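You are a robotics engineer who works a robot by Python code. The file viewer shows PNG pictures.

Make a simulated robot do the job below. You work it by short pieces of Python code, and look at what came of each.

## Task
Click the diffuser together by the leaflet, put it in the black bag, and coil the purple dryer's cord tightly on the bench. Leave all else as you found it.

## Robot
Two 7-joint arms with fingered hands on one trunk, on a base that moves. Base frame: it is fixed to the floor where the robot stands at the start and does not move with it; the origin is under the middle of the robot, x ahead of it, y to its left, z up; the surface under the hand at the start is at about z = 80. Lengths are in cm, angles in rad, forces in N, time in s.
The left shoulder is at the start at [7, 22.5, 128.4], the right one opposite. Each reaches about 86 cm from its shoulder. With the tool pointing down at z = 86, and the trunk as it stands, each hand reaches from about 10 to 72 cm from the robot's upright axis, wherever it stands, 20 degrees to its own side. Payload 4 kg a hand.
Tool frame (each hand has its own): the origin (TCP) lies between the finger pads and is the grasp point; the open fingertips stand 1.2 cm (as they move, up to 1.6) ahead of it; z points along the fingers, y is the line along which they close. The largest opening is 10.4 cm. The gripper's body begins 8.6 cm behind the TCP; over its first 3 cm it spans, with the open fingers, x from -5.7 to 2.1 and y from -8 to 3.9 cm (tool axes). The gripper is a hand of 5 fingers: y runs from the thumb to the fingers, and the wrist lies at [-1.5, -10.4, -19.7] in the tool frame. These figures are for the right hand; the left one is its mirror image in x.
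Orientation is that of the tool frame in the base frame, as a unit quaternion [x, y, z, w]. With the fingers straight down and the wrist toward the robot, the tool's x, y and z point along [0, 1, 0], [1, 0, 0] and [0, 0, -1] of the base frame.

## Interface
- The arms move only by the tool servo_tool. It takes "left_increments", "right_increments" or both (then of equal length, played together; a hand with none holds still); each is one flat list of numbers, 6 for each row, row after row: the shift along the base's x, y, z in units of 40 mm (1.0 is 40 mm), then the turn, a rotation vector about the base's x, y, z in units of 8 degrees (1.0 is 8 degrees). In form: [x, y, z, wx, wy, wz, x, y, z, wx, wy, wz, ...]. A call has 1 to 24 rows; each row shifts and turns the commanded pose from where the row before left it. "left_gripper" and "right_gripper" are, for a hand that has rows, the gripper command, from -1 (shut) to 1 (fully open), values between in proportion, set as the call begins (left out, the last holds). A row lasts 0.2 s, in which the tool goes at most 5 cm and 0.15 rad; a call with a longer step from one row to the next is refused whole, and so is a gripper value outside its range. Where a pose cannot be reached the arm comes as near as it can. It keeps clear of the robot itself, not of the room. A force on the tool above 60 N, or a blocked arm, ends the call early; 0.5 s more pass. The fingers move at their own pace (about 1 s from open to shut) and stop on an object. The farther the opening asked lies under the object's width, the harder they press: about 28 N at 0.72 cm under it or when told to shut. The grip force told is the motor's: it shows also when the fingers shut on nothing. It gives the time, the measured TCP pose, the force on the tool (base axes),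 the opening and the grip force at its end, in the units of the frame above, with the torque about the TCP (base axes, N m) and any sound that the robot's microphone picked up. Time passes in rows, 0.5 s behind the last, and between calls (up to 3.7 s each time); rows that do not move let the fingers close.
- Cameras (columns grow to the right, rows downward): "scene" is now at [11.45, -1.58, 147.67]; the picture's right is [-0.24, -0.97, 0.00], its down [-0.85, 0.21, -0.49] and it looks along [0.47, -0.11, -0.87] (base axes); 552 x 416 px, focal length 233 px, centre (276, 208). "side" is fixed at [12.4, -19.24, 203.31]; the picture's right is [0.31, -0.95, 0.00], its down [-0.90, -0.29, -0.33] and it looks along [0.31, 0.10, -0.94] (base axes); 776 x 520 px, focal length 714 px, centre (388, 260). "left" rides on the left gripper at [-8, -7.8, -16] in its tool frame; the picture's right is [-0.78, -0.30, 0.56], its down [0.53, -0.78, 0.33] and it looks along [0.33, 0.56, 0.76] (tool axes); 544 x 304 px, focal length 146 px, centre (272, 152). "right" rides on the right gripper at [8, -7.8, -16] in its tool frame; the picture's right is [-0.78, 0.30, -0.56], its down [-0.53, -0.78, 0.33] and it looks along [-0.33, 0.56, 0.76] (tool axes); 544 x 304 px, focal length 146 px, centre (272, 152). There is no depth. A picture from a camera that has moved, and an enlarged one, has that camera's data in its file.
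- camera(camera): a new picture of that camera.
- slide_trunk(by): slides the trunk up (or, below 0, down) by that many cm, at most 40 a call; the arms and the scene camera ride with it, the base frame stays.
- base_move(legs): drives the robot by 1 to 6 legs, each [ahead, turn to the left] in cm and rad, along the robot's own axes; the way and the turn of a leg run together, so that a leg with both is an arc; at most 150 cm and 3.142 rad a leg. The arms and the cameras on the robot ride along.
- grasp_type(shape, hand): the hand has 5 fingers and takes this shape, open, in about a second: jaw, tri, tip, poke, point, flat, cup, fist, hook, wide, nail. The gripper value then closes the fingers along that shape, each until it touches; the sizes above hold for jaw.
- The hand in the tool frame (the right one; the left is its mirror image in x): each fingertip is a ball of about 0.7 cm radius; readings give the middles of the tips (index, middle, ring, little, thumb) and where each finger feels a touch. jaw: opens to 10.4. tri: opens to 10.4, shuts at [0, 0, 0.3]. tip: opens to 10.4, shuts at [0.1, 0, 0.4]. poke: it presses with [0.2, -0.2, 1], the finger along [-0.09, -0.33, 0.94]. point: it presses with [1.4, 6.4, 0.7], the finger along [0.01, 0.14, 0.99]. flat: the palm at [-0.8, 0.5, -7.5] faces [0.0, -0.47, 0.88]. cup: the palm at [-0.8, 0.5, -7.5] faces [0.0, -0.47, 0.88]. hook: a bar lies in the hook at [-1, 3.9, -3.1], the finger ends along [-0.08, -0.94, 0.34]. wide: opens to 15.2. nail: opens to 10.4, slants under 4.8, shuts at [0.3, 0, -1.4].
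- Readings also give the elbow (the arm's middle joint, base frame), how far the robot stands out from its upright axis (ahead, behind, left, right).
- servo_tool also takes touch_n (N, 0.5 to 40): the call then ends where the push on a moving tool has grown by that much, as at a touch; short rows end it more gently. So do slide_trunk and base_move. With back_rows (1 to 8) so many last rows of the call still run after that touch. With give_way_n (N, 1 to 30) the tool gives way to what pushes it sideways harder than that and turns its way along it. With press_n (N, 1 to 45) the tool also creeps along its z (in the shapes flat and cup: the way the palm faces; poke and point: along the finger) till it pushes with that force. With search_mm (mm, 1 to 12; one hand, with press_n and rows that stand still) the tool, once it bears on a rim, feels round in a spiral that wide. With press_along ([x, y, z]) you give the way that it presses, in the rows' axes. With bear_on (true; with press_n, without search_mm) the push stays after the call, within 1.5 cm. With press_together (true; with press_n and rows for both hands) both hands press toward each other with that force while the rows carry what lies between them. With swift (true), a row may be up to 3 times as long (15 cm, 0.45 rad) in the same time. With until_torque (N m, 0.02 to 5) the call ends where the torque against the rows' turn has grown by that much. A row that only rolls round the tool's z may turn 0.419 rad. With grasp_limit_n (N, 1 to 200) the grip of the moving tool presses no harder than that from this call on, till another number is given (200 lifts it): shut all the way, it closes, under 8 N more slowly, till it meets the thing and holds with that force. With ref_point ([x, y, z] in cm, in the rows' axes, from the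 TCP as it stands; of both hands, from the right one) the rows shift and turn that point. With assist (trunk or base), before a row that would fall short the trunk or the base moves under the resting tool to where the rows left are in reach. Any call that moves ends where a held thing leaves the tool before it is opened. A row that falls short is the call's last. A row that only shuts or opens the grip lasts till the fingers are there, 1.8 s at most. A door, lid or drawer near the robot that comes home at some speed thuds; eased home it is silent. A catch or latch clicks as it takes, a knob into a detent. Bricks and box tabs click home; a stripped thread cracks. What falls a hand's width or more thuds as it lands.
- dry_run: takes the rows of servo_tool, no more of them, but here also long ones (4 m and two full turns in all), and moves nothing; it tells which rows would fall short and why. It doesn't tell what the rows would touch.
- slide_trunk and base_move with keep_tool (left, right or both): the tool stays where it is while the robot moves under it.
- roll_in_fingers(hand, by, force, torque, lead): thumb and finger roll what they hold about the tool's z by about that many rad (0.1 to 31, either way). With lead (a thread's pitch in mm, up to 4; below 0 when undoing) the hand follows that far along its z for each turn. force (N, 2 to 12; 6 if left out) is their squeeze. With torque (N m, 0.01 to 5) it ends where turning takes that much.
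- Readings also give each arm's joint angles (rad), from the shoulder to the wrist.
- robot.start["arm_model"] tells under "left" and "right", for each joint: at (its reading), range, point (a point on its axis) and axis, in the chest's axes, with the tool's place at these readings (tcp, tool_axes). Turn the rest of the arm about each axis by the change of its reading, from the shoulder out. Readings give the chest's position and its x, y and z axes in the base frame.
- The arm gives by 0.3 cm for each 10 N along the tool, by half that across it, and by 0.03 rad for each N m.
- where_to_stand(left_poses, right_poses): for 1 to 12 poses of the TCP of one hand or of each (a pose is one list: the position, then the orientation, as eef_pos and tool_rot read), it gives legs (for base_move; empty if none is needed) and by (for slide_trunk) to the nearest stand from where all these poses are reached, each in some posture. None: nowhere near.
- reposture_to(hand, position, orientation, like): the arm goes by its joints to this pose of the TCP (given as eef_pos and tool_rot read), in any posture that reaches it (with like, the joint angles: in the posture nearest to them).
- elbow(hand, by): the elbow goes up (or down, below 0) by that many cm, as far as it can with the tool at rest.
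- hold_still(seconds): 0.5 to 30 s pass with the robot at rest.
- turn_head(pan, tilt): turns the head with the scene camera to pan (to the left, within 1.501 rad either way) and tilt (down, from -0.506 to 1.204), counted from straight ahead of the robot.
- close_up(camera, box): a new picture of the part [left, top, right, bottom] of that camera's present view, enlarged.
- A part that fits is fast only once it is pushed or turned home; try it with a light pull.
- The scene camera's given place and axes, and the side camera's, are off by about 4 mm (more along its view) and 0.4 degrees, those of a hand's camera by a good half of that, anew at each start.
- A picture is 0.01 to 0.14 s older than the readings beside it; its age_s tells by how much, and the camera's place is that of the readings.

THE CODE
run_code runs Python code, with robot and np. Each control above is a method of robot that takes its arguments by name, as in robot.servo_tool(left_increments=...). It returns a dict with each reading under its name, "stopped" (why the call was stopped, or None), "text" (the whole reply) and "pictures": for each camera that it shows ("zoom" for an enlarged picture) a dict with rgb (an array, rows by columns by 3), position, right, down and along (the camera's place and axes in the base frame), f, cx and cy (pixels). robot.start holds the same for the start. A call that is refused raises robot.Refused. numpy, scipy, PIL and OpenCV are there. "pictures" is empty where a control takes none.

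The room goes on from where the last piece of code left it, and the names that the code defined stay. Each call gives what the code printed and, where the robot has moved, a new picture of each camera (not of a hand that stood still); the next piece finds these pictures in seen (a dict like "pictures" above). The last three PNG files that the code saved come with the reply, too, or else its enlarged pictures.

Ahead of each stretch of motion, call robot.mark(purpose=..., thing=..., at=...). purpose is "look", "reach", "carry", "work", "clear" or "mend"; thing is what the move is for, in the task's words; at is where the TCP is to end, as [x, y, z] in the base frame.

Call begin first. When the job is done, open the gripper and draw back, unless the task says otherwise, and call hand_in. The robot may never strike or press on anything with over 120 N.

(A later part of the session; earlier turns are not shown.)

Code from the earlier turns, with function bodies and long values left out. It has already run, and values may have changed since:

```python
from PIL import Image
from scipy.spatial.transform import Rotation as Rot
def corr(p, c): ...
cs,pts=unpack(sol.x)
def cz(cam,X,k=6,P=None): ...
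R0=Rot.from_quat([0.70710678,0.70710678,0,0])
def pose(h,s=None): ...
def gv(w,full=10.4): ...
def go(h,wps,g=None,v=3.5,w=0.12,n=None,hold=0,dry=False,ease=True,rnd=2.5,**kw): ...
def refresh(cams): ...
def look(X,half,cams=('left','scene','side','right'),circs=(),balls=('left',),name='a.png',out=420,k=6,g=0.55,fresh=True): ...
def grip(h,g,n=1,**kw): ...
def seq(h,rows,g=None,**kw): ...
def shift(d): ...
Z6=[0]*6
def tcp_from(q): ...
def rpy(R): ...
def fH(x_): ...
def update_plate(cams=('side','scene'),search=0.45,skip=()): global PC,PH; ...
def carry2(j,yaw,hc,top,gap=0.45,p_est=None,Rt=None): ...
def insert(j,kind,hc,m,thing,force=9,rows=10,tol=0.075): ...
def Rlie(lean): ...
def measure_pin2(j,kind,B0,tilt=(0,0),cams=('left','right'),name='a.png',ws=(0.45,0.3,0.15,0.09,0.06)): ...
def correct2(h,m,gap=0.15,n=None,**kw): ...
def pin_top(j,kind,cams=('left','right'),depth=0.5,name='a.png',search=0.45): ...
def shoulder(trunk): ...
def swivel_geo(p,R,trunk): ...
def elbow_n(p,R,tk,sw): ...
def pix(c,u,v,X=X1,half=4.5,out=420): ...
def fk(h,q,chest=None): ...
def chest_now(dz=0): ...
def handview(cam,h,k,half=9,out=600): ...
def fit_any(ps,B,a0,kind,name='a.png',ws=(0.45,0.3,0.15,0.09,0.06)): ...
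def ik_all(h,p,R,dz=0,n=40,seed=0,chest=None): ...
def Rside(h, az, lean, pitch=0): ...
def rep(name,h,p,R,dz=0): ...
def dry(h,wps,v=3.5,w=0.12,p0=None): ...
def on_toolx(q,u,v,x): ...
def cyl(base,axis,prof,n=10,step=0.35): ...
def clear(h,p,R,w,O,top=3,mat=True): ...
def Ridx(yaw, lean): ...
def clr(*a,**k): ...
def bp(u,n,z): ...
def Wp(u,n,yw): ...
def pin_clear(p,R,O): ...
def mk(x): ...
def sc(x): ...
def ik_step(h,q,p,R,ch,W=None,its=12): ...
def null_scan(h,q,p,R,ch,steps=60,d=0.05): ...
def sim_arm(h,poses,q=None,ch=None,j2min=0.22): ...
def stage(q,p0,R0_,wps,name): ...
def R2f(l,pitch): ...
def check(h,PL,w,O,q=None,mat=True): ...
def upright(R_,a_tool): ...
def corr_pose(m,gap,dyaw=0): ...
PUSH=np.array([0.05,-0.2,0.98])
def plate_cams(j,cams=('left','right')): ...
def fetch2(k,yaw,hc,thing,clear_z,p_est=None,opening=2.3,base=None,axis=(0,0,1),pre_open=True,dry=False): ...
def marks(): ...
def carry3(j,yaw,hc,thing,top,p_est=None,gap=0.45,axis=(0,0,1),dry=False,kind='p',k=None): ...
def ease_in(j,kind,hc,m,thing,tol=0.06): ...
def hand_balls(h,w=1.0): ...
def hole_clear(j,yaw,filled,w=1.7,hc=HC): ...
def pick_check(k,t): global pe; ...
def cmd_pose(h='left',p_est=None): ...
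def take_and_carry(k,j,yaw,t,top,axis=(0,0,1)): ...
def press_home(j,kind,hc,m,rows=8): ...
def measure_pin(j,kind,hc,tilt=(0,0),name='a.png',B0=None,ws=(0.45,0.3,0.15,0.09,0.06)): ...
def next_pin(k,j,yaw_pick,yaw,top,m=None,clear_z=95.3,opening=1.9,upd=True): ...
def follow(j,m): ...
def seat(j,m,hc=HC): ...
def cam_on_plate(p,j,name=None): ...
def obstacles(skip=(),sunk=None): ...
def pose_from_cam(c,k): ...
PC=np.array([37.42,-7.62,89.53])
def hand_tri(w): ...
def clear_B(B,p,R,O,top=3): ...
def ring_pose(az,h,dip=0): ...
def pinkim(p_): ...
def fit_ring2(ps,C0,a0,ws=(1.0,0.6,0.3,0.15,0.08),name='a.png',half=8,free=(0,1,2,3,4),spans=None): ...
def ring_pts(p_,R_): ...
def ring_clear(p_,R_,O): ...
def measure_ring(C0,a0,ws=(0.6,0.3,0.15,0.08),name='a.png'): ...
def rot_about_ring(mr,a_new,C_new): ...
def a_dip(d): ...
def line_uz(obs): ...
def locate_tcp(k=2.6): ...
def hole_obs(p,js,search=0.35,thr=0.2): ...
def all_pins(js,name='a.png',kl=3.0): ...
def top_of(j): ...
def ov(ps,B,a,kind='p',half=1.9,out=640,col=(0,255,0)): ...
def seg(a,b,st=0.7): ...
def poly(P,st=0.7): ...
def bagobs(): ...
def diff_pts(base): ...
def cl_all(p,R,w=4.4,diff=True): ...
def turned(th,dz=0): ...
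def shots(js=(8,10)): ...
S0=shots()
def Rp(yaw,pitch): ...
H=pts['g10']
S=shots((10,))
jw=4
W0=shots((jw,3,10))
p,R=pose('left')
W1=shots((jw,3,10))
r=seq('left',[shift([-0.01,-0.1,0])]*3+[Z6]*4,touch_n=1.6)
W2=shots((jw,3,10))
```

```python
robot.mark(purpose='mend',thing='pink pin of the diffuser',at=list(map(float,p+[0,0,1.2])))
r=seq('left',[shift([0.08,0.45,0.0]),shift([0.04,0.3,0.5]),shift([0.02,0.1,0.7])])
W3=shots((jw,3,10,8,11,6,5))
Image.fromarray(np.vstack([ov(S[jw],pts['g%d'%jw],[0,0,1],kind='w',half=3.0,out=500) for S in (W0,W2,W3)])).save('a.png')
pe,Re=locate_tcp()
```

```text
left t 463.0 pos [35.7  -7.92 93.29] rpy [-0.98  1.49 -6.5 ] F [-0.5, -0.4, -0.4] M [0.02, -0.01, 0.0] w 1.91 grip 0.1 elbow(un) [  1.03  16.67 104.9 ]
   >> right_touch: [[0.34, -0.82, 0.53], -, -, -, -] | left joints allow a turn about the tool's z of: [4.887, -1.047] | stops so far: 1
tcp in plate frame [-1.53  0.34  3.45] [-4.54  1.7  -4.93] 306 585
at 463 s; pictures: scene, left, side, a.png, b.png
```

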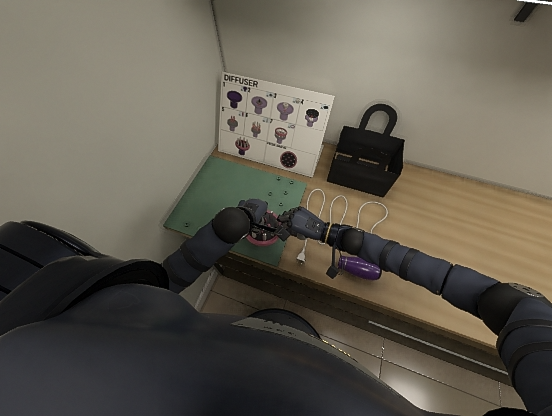

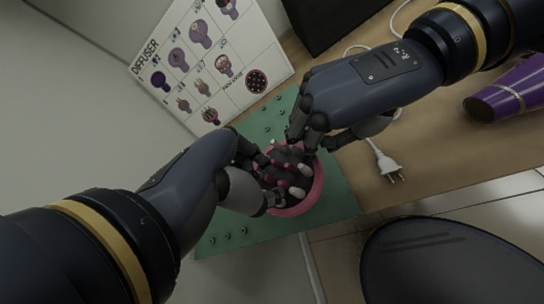

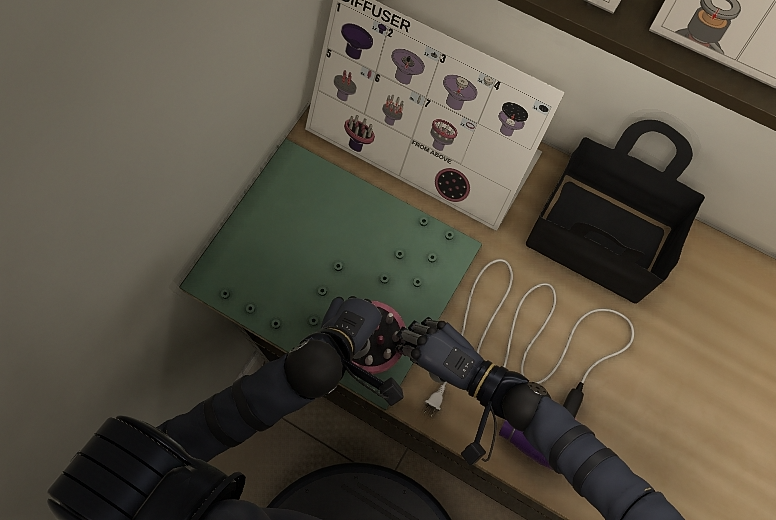

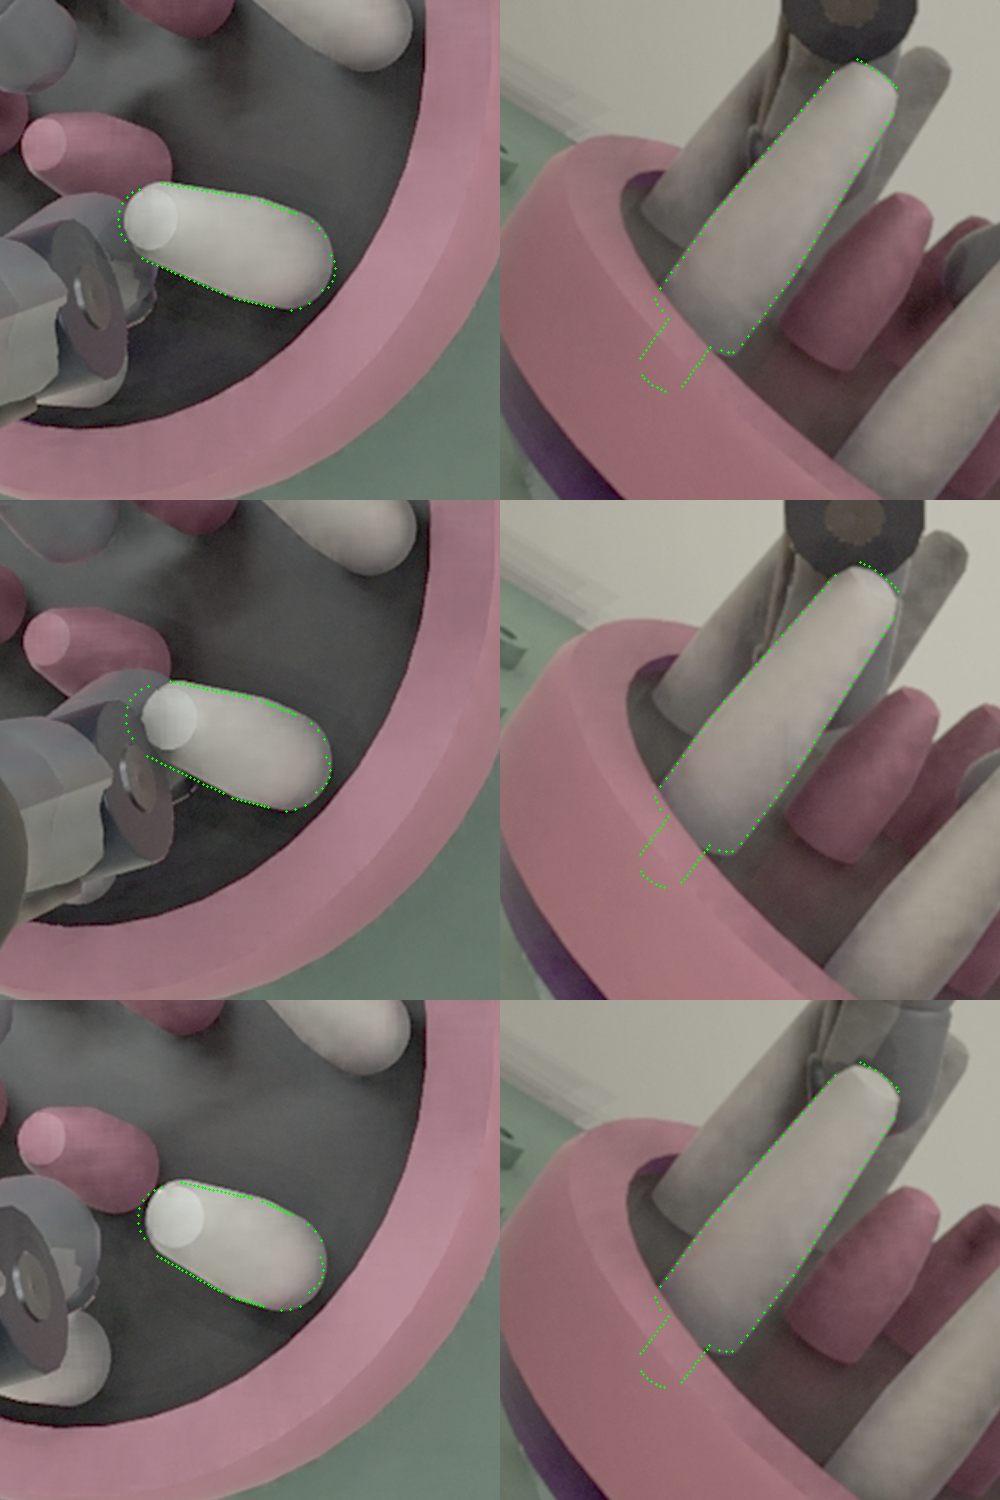

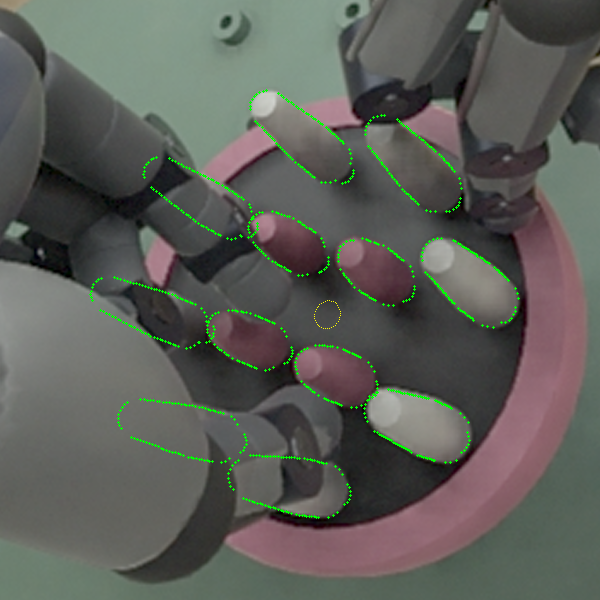

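```python
Image.fromarray(np.vstack([np.hstack([ov(S[j],pts['g%d'%j],[0,0,1],out=420) for j in (8,10)]) for S in (S0,W3)]+[np.hstack([ov(W3[11],pts['g11'],[0,0,1],out=420),ov(W3[6],pts['g6'],[0,0,1],kind='w',half=3,out=420)])])).save('a.png')
```

```text
at 463 s; pictures: a.png
```

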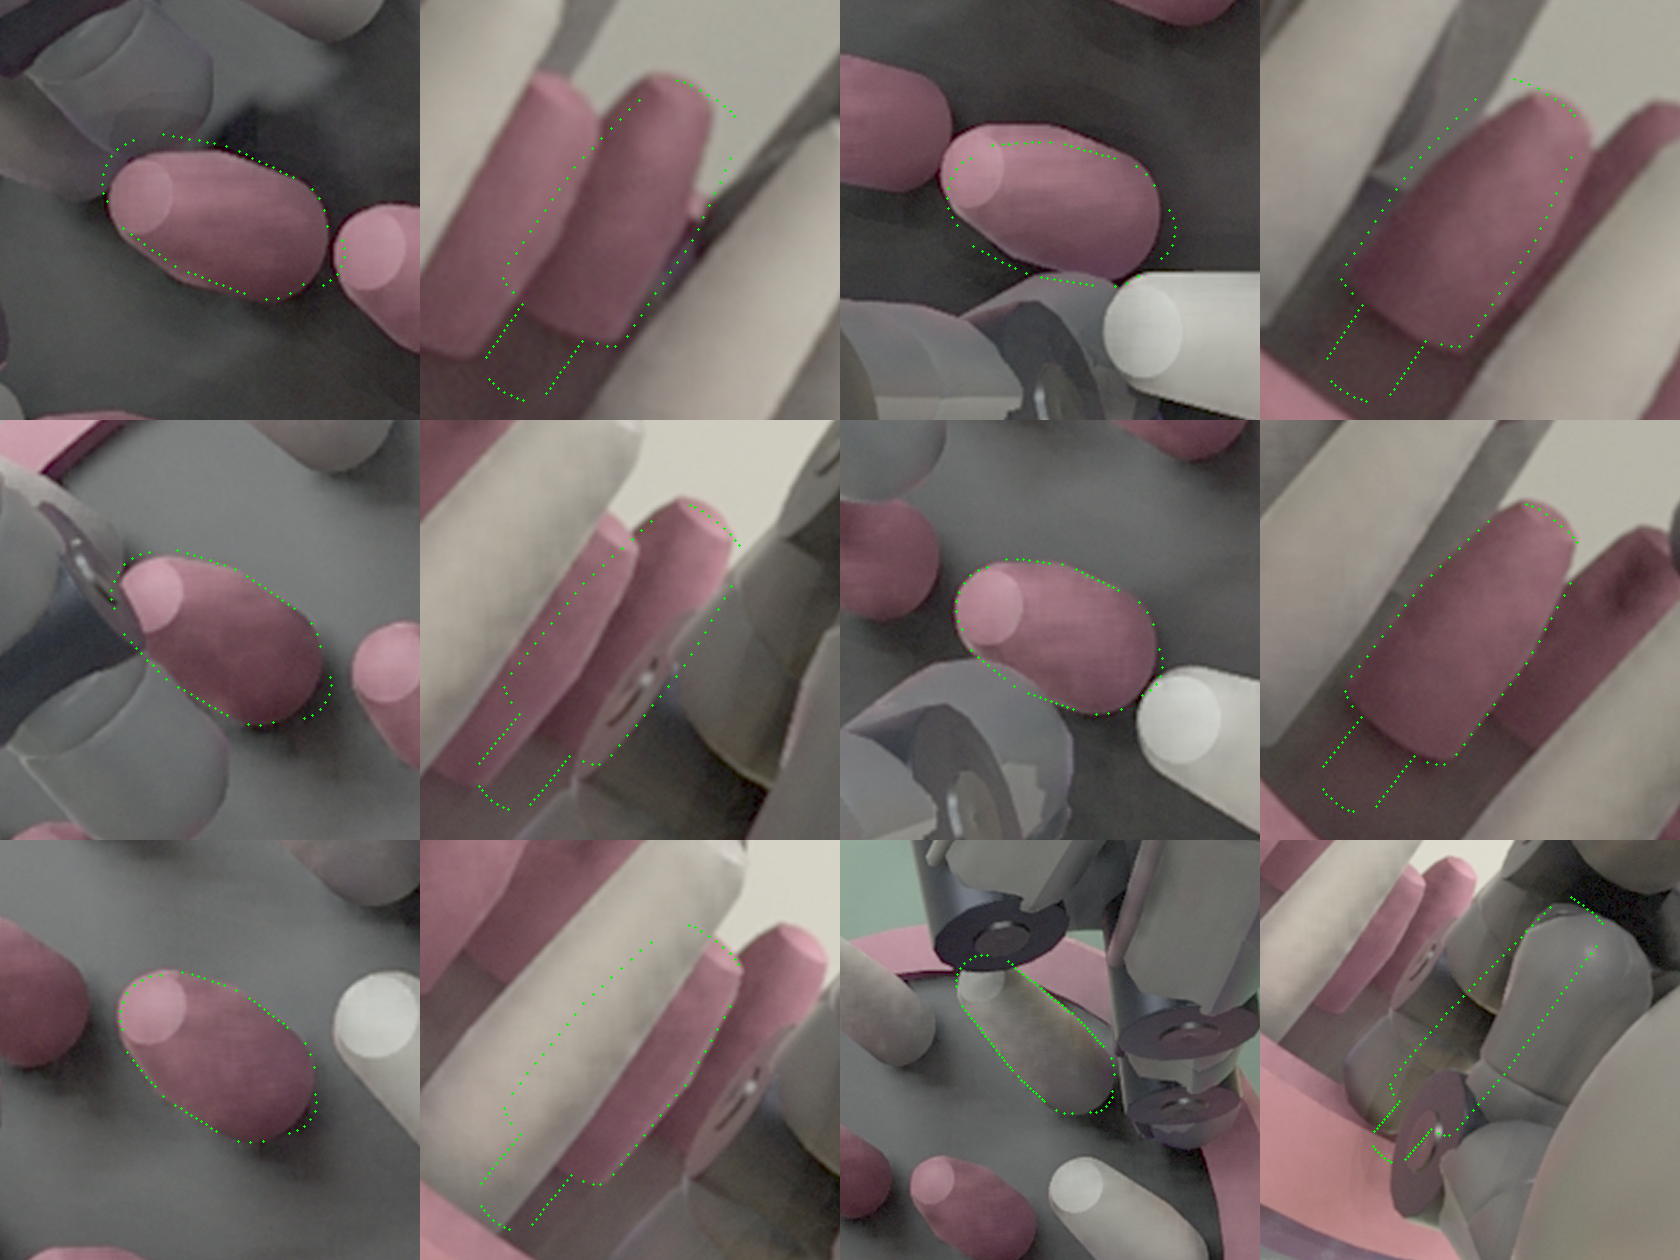

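```python
pr,Rr=pose('right'); p,R=pose('left')
robot.mark(purpose='clear',thing='diffuser',at=[33.0,-34.0,98.0])
r=go('right',[(pr+[-0.1,-0.5,2.2],Rr),(np.array([33.0,-34.0,98.0]),Rp(55,45))],v=3.5)
robot.mark(purpose='reach',thing='diffuser',at=[37.4,-7.6,91.0])
t=np.array([37.40,-7.58,93.4])-p
r=seq('left',[shift(t*0.4+[0,0,0.15]),shift(t*0.4),shift(t*0.2-[0,0,0.15])],g=gv(4.9))
pe,Re=locate_tcp(); print(pose('left')[0],r['left_fingertips'])
```

```text
right t 465.2 pos [ 32.98 -33.94  97.69] rpy [  0.04 -44.46  55.15] F [-0.6, 0.4, 0.4] M [0.02, -0.01, -0.01] w 0.0 grip 0.0 elbow(un) [ 15.98 -67.08 120.26]
   >> right joints allow a turn about the tool's z of: [1.571, -4.014] | stops so far: 1
left t 466.2 pos [37.37 -7.52 93.48] rpy [-0.98  1.49 -6.42] F [0.6, -0.4, 0.6] M [0.02, 0.01, 0.02] w 4.82 grip 0.1 elbow(un) [  2.49  16.9  104.54]
   >> left joints allow a turn about the tool's z of: [4.538, -1.047] | stops so far: 1
tcp in plate frame [-0.05 -0.02  3.68] [-0.36  0.4  -4.73] 377 631
[37.37 -7.52 93.48] [[-0.05, 3.08, 0.44], [0.97, -0.4, -4.8], [2.47, -0.68, -5.54], [3.61, -0.8, -6.2], [0.01, -3.26, 0.17]]
at 466 s; pictures: scene, right, left, side, b.png
```

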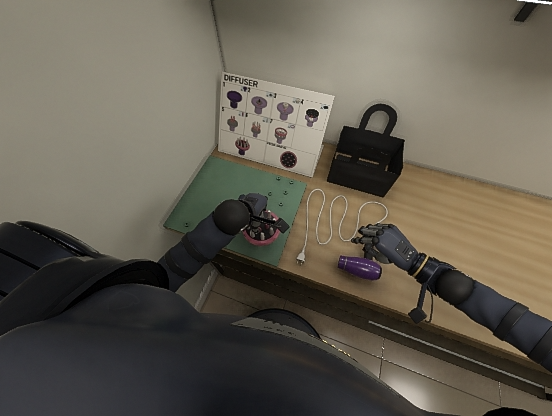

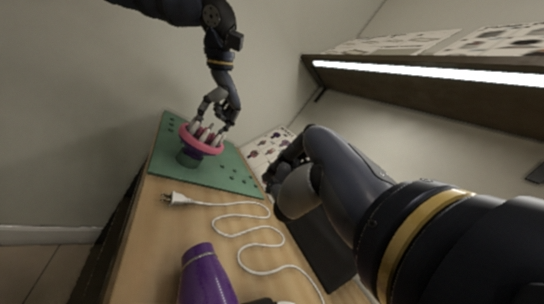

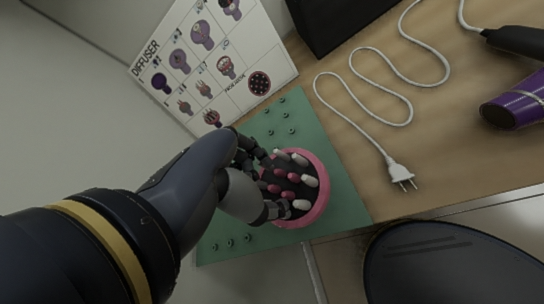

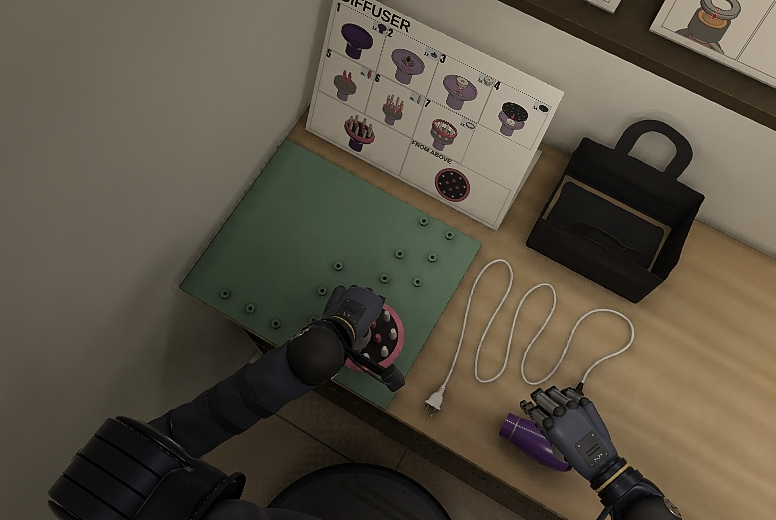

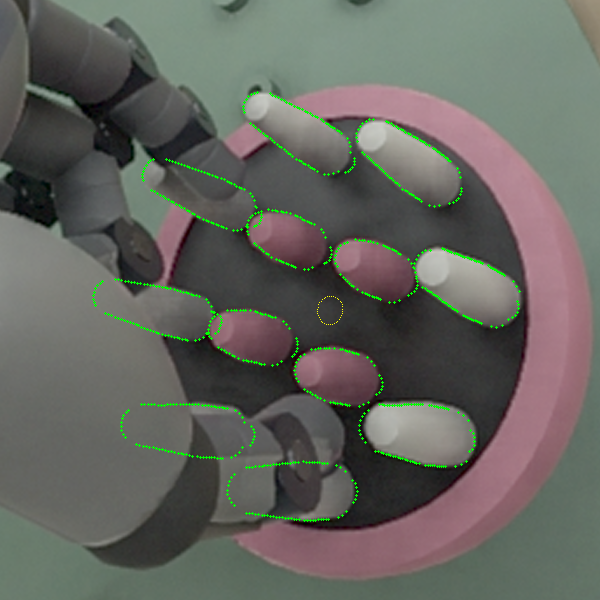

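```python
rot=[0,0,np.radians(-1.0)/np.radians(8)]
r=seq('left',[list(np.array([0.07,0.05,-0.9])/4)+rot,shift([0,0,-0.7]),shift([0,0,-0.38])],touch_n=2.5)
r=seq('left',[Z6,Z6,shift([0,0,-0.12]),shift([0,0,-0.12]),shift([0,0,-0.1])],g=-1,grasp_limit_n=1,touch_n=3)
print(r['left_fingertips'])
pe,Re=locate_tcp()
```

```text
left t 467.5 pos [37.52 -7.44 91.45] rpy [-0.99  1.48 -7.39] F [0.2, -0.2, 0.2] M [-0.01, 0.0, -0.03] w 4.82 grip 0.1 elbow(un) [  1.87  16.81 104.88]
   >> left joints allow a turn about the tool's z of: [4.363, -1.047] | stops so far: 1
left t 473.6 pos [37.55 -7.45 91.25] rpy [-0.98  1.32 -7.39] F [0.6, 0.0, 3.3] M [-0.01, 0.04, 0.01] w 4.19 grip 1.1 elbow(un) [  1.87  16.81 104.88]
   >> left_touch: [[-0.12, 2.34, 0.49], -, -, -, [0.01, -2.26, 0.43]] | left joints allow a turn about the tool's z of: [4.363, -1.047] | stops so far: 1
[[0.03, 2.89, 0.42], [0.89, -0.39, -4.88], [2.51, -0.69, -5.68], [3.52, -0.77, -6.35], [0.01, -2.9, 0.35]]
tcp in plate frame [0.06 0.07 1.49] [ 0.4  -0.44 -5.77] 330 524
at 474 s; pictures: scene, left, side, b.png
```

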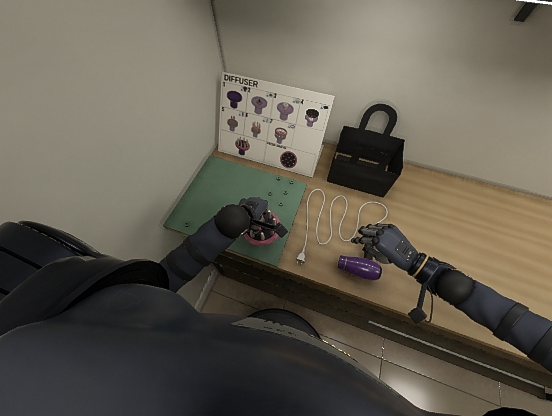

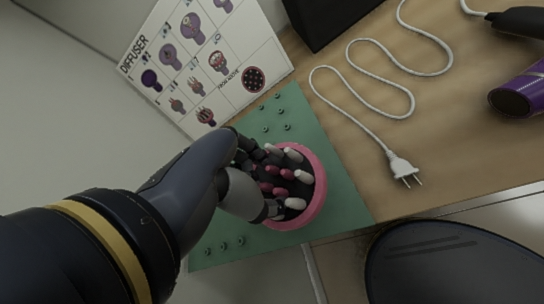

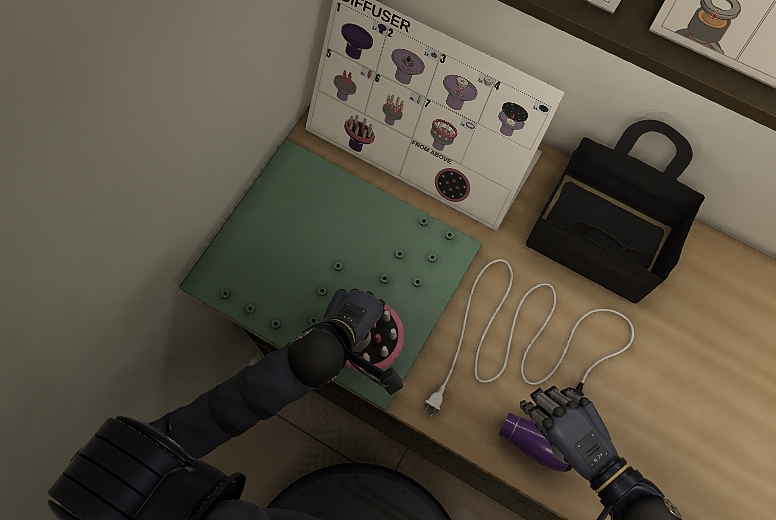

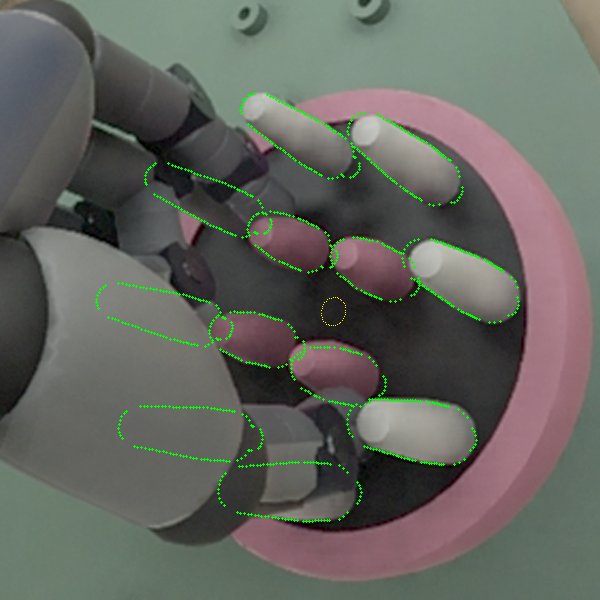

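```python
p,R=pose('left')
robot.mark(purpose='carry',thing='diffuser',at=list(map(float,bp(78,-24,90.3))))
r=seq('left',[Z6,Z6,shift([0,0,0.3]),shift([0,0,0.5]),shift([0,0,0.5]),shift([0,0,0.3])]+[Z6]*3,g=-1,grasp_limit_n=6)
print(r['left_fingertips'])
PC0=PC.copy()
def locate_held(k=2.6,guess=1.7,name='b.png'):
    # plate pose in the hand: shift the camera so the plate model applies
    refresh(['left']); p,R=pose('left'); ctr=p+R.apply([0,0,guess])
    pw=cz('left',ctr+[0,0,1],k)
    D=RG*R.inv()   # bring the hand back to its grasp orientation
    q=dict(pw); q['position']=PC+[0,0,guess]+D.apply(np.array(pw['position'])-p)
    for kx in('right','down','along'): q[kx]=D.apply(np.array(pw[kx]))
    ims=[]; xl,n1,n2=cam_on_plate(q,-1,name=ims); Image.fromarray(ims[0]).save(name); pe,Re=tcp_from(corr(q,xl)); print('tcp in plate frame',pe-PC,rpy(Re),n1,n2); return pe,Re
RG=Rot.from_euler('xyz',[0.4,-0.4,-5.8],degrees=True)*R0
pe,Re=locate_held()
```

```text
left t 475.9 pos [37.48 -7.27 92.67] rpy [-0.99  1.48 -7.55] F [-0.2, -0.5, -1.6] M [-0.01, 0.02, 0.01] w 3.34 grip 6.0 elbow(un) [  2.06  17.01 104.66]
   >> left_mean force: [-0.07, 0.18, -1.64] | left_touch: [[-0.26, 2.05, 0.45], -, -, -, [0.01, -2.0, 0.5]] | right_mean force: [-0.03, -0.29, 0.08] | left joints allow a turn about the tool's z of: [4.538, -1.047] | stops so far: 1
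[[0.09, 2.5, 0.44], [0.92, -0.23, -5.91], [2.49, -0.46, -6.61], [3.72, -0.6, -7.06], [0.06, -2.5, 0.25]]
tcp in plate frame [0.08 0.14 1.69] [ 0.51  0.4  -4.46] 333 538
at 476 s; pictures: scene, left, side, b.png
```

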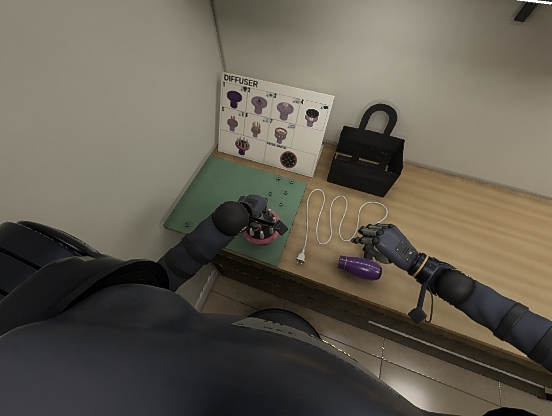

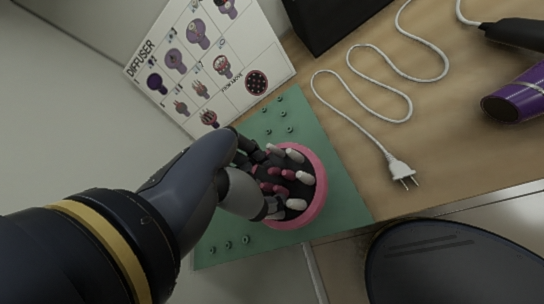

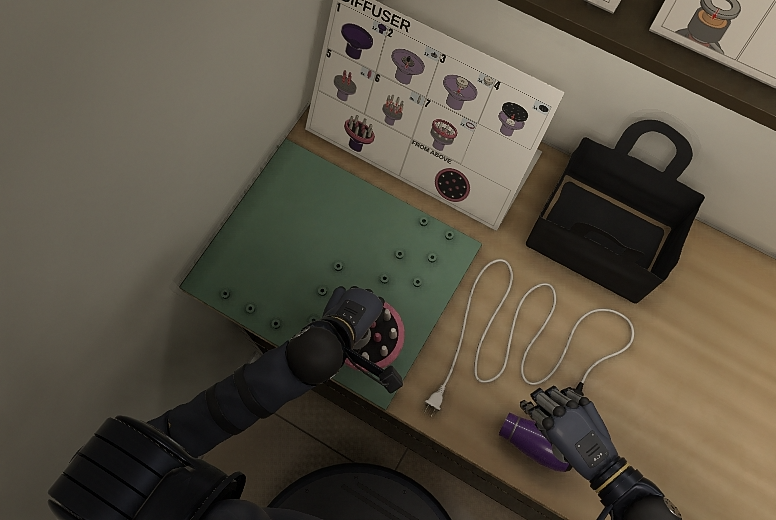

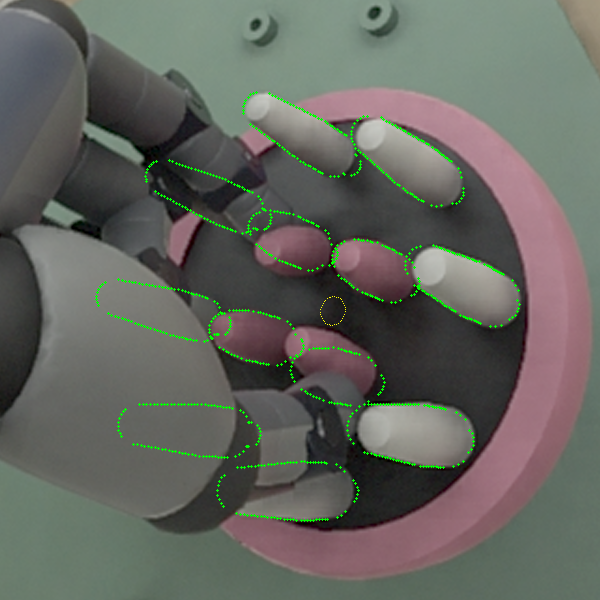

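```python
p,R=pose('left')
Z=look(p+[0,0,-0.6],5,cams=('left','right'),out=750,k=5)
```

```text
at 478 s; pictures: a.png
```

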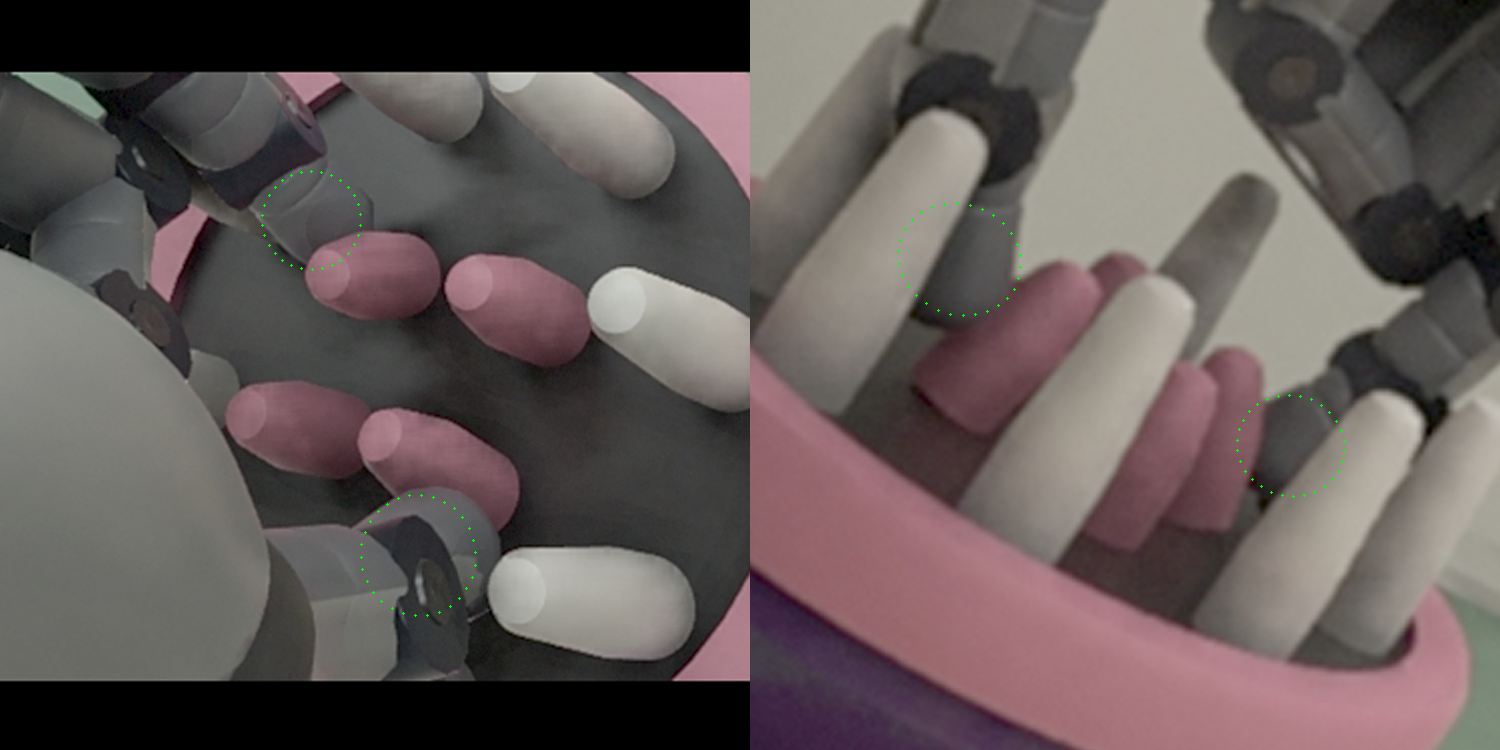

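```python
p,R=pose('left')
robot.mark(purpose='mend',thing='diffuser',at=list(map(float,p+[0,0,-1.3])))
r=seq('left',[shift([0,0,-0.5]),shift([0,0,-0.4]),shift([0,0,-0.25]),shift([0,0,-0.15])])
print(r['left_fingertips'])
r=seq('left',[Z6,shift([0,0,0.8]),shift([0,0,1.1])],g=gv(4.7))
S5=shots((8,10))
Image.fromarray(np.hstack([ov(S5[j],pts['g%d'%j],[0,0,1],out=420) for j in (8,10)])).save('a.png')
```

```text
left t 479.5 pos [37.62 -7.36 91.45] rpy [-0.99  1.48 -7.39] F [0.4, -0.2, -1.0] M [0.05, -0.02, 0.01] w 3.41 grip 5.5 elbow(un) [  1.74  17.1  104.54]
   >> left_touch: [[-0.2, 1.99, 0.54], -, -, -, [0.01, -1.98, 0.45]] | left joints allow a turn about the tool's z of: [4.363, -1.047] | stops so far: 1
[[-0.02, 2.55, 0.34], [0.92, -0.23, -5.91], [2.49, -0.46, -6.61], [3.72, -0.6, -7.06], [-0.01, -2.62, 0.25]]
left t 481.4 pos [37.53 -7.4  93.32] rpy [-0.98  1.32 -7.55] F [-0.3, 0.3, -0.1] M [0.0, 0.0, -0.01] w 4.45 grip 0.2 elbow(un) [  2.62  17.23 104.67]
   >> left joints allow a turn about the tool's z of: [4.538, -1.047] | stops so far: 1
at 481 s; pictures: scene, left, side, a.png
```

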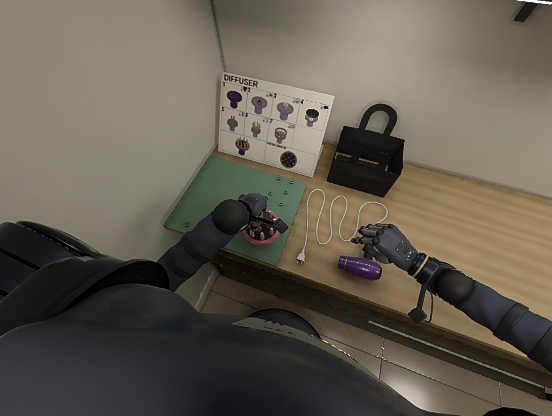

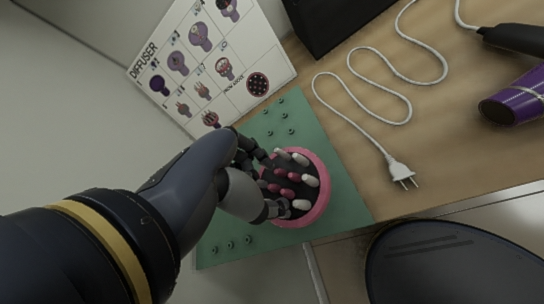

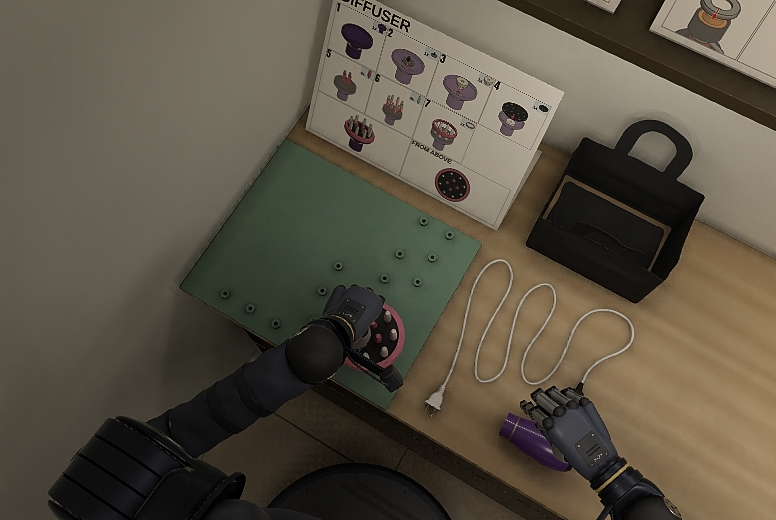

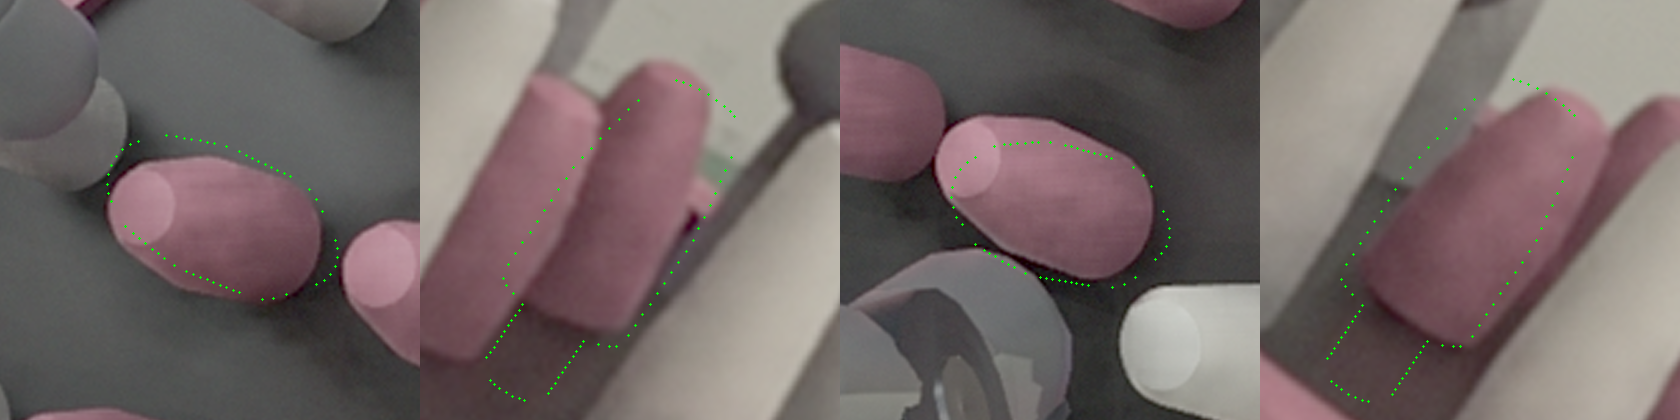

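```python
T0={8:(-0.09,0.0),10:(0.09,0.0)}
pe,Re,PP=all_pins([8,10]); p,R=pose('left')
tp=top_of(8); print(tp-pts['g8'], pe-PC)
t=tp+[0.05,0,0.4]-Re.apply(PUSH); d=t-pe; print(d)
robot.mark(purpose='mend',thing='pink pin of the diffuser',at=list(map(float,p+d-[0,0,0.5])))
if np.abs(d-[1.7,0,0]).max()<0.7:
    r=seq('left',[shift([0.1,0,0.35]),shift([d[0]*0.4,d[1]*0.5,0]),shift([d[0]*0.4,d[1]*0.5,0]),shift([d[0]*0.2-0.1,0,d[2]-0.35]),Z6],g=-1,grasp_limit_n=8)
    pe,Re=locate_tcp(); print('top in tool',Re.inv().apply(tp-pe),r['left_fingertips'])
```

```text
358 588 270 421
8 [-0.03  0.04  0.11] [-6.72  0.43] [50, 20]
10 [0.13 0.11 0.07] [ 4.65 -3.6 ] [33, 38]
[-0.15  0.03  2.41] [-0.03  0.12  3.54]
[ 1.93 -0.34  0.25]
left t 482.8 pos [39.43 -7.76 93.6 ] rpy [-0.99  1.48 -7.39] F [0.1, -0.2, -0.9] M [0.0, -0.02, 0.02] w 0.32 grip 0.0 elbow(un) [  4.26  16.6  104.55]
   >> left joints allow a turn about the tool's z of: [4.363, -1.222] | stops so far: 1
tcp in plate frame [ 1.86 -0.18  3.87] [ 0.36  0.2  -3.78] 340 640
top in tool [ 0.   -0.21  1.46] [[-0.22, 0.47, 0.37], [0.85, -0.32, -4.61], [2.52, -0.69, -5.52], [3.72, -0.72, -6.25], [-0.01, -1.52, 0.36]]
at 483 s; pictures: scene, left, side, t.png, a.png, b.png
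```

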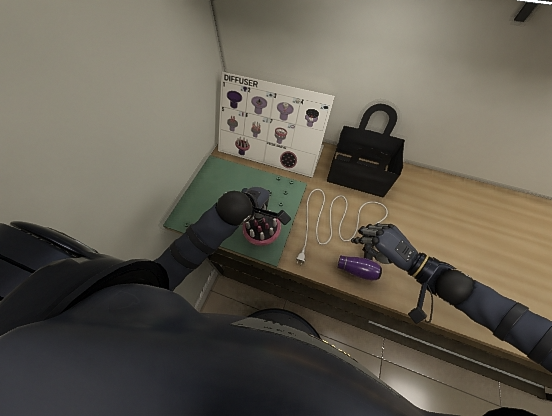

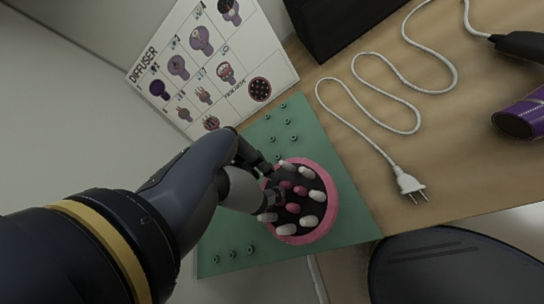

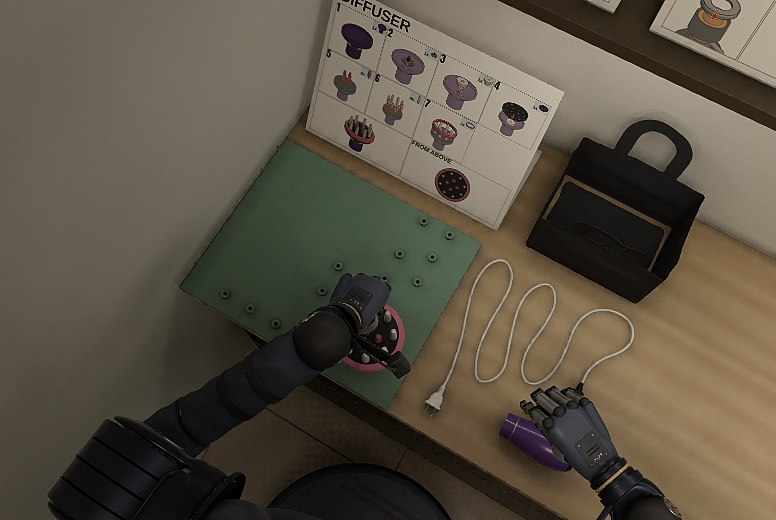

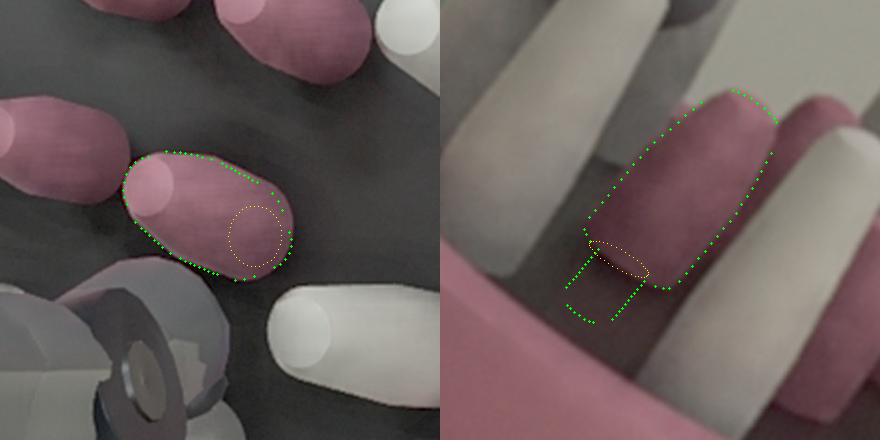

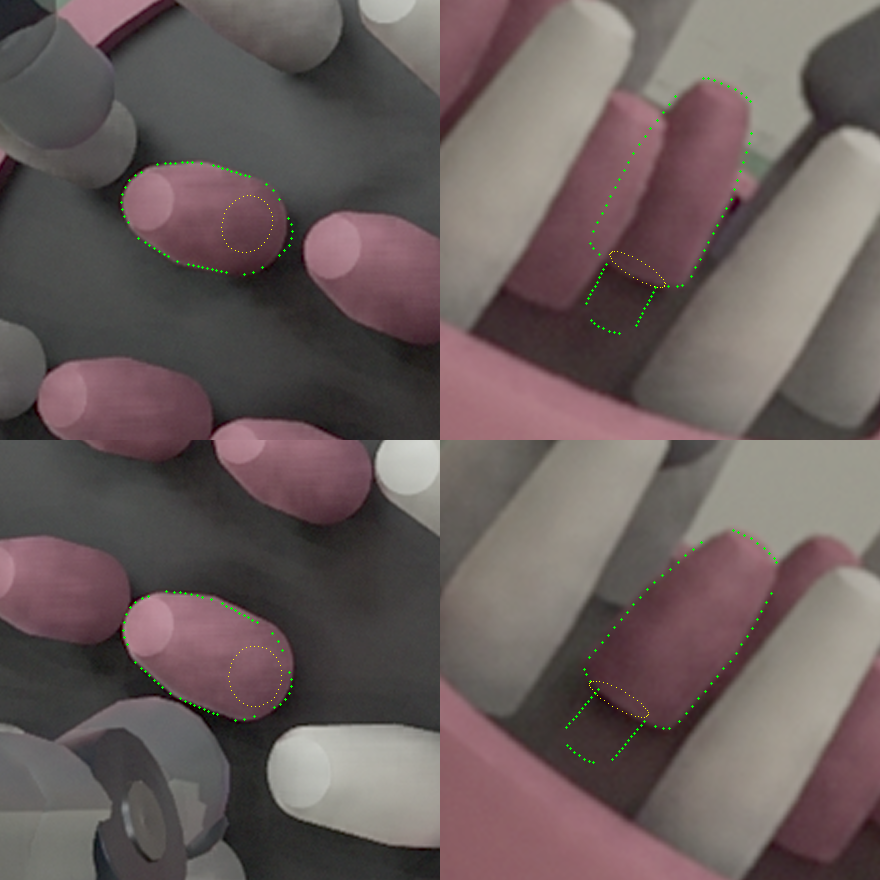

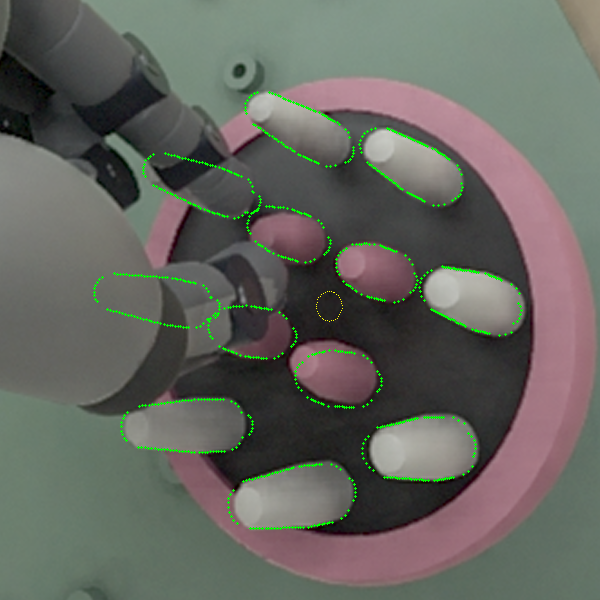

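```python
r=seq('left',[shift([0,0,-0.25]),shift([0,0,-0.22])],touch_n=5)
r=seq('left',[shift([0.06,0,0])]*2+[Z6]*7,press_n=10,press_along=[0,0,-1])
print(r['left_fingertips'])
pc,R=cmd_pose('left'); print(pc)
t=np.array([35.85,-7.28,93.45])
d=t-pc
r=seq('left',[shift([0,0,0.7]),shift([-0.3,0.05,d[2]+0.25-0.7])])
r=seq('left',[shift([(d[0]+0.3)*0.4,(d[1]-0.05)*0.4,0])]*2+[shift([(d[0]+0.3)*0.2,(d[1]-0.05)*0.2,-0.25])],g=gv(1.8))
T0={10:(0.08,0.0)}
pe,Re,PP=all_pins([8,10]); print(pe-PC,rpy(Re))
```

```text
left t 483.7 pos [39.51 -7.79 93.01] rpy [-0.99  1.48 -7.55] F [-0.6, -0.2, 0.4] M [-0.03, -0.02, 0.02] w 0.01 grip 8.3 elbow(un) [  3.86  16.43 104.47]
   >> left joints allow a turn about the tool's z of: [4.363, -1.222] | stops so far: 1
left t 486.0 pos [39.65 -7.78 92.73] rpy [-1.12  0.98 -7.47] F [-0.4, 0.5, 10.5] M [0.01, 0.02, 0.02] w 0.01 grip 7.9 elbow(un) [  3.86  16.43 104.47]
   >> left_mean force: [-0.49, -0.47, 9.35] | right_mean force: [0.14, 0.04, -0.06] | left joints allow a turn about the tool's z of: [4.363, -1.047] | stops so far: 1
[[-0.22, 0.43, 0.41], [0.86, -0.19, -5.76], [2.54, -0.49, -6.51], [3.66, -0.52, -6.95], [0.15, -0.56, 0.23]]
[39.65 -7.78 92.16]
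left t 487.0 pos [39.13 -7.84 93.78] rpy [-1.31  1.46 -7.4 ] F [-0.3, -0.2, -0.1] M [0.02, 0.04, 0.0] w 0.01 grip 7.8 elbow(un) [  3.78  16.66 104.36]
   >> left joints allow a turn about the tool's z of: [4.363, -1.047] | stops so far: 1
left t 488.1 pos [35.74 -7.35 93.65] rpy [-1.31  1.46 -7.56] F [-0.5, 0.1, -0.1] M [-0.02, -0.02, 0.0] w 1.72 grip 0.1 elbow(un) [  0.65  17.15 105.12]
   >> left joints allow a turn about the tool's z of: [4.887, -1.047] | stops so far: 1
388 607 248 426
8 [ 0.19  0.1  -0.07] [-4.   -1.17] [32, 18]
10 [ 0.05 -0.01  0.11] [ 4.63 -0.93] [43, 40]
[-1.82  0.12  3.82] [-0.6   1.03 -3.78]
at 488 s; pictures: scene, left, side, t.png, a.png
```

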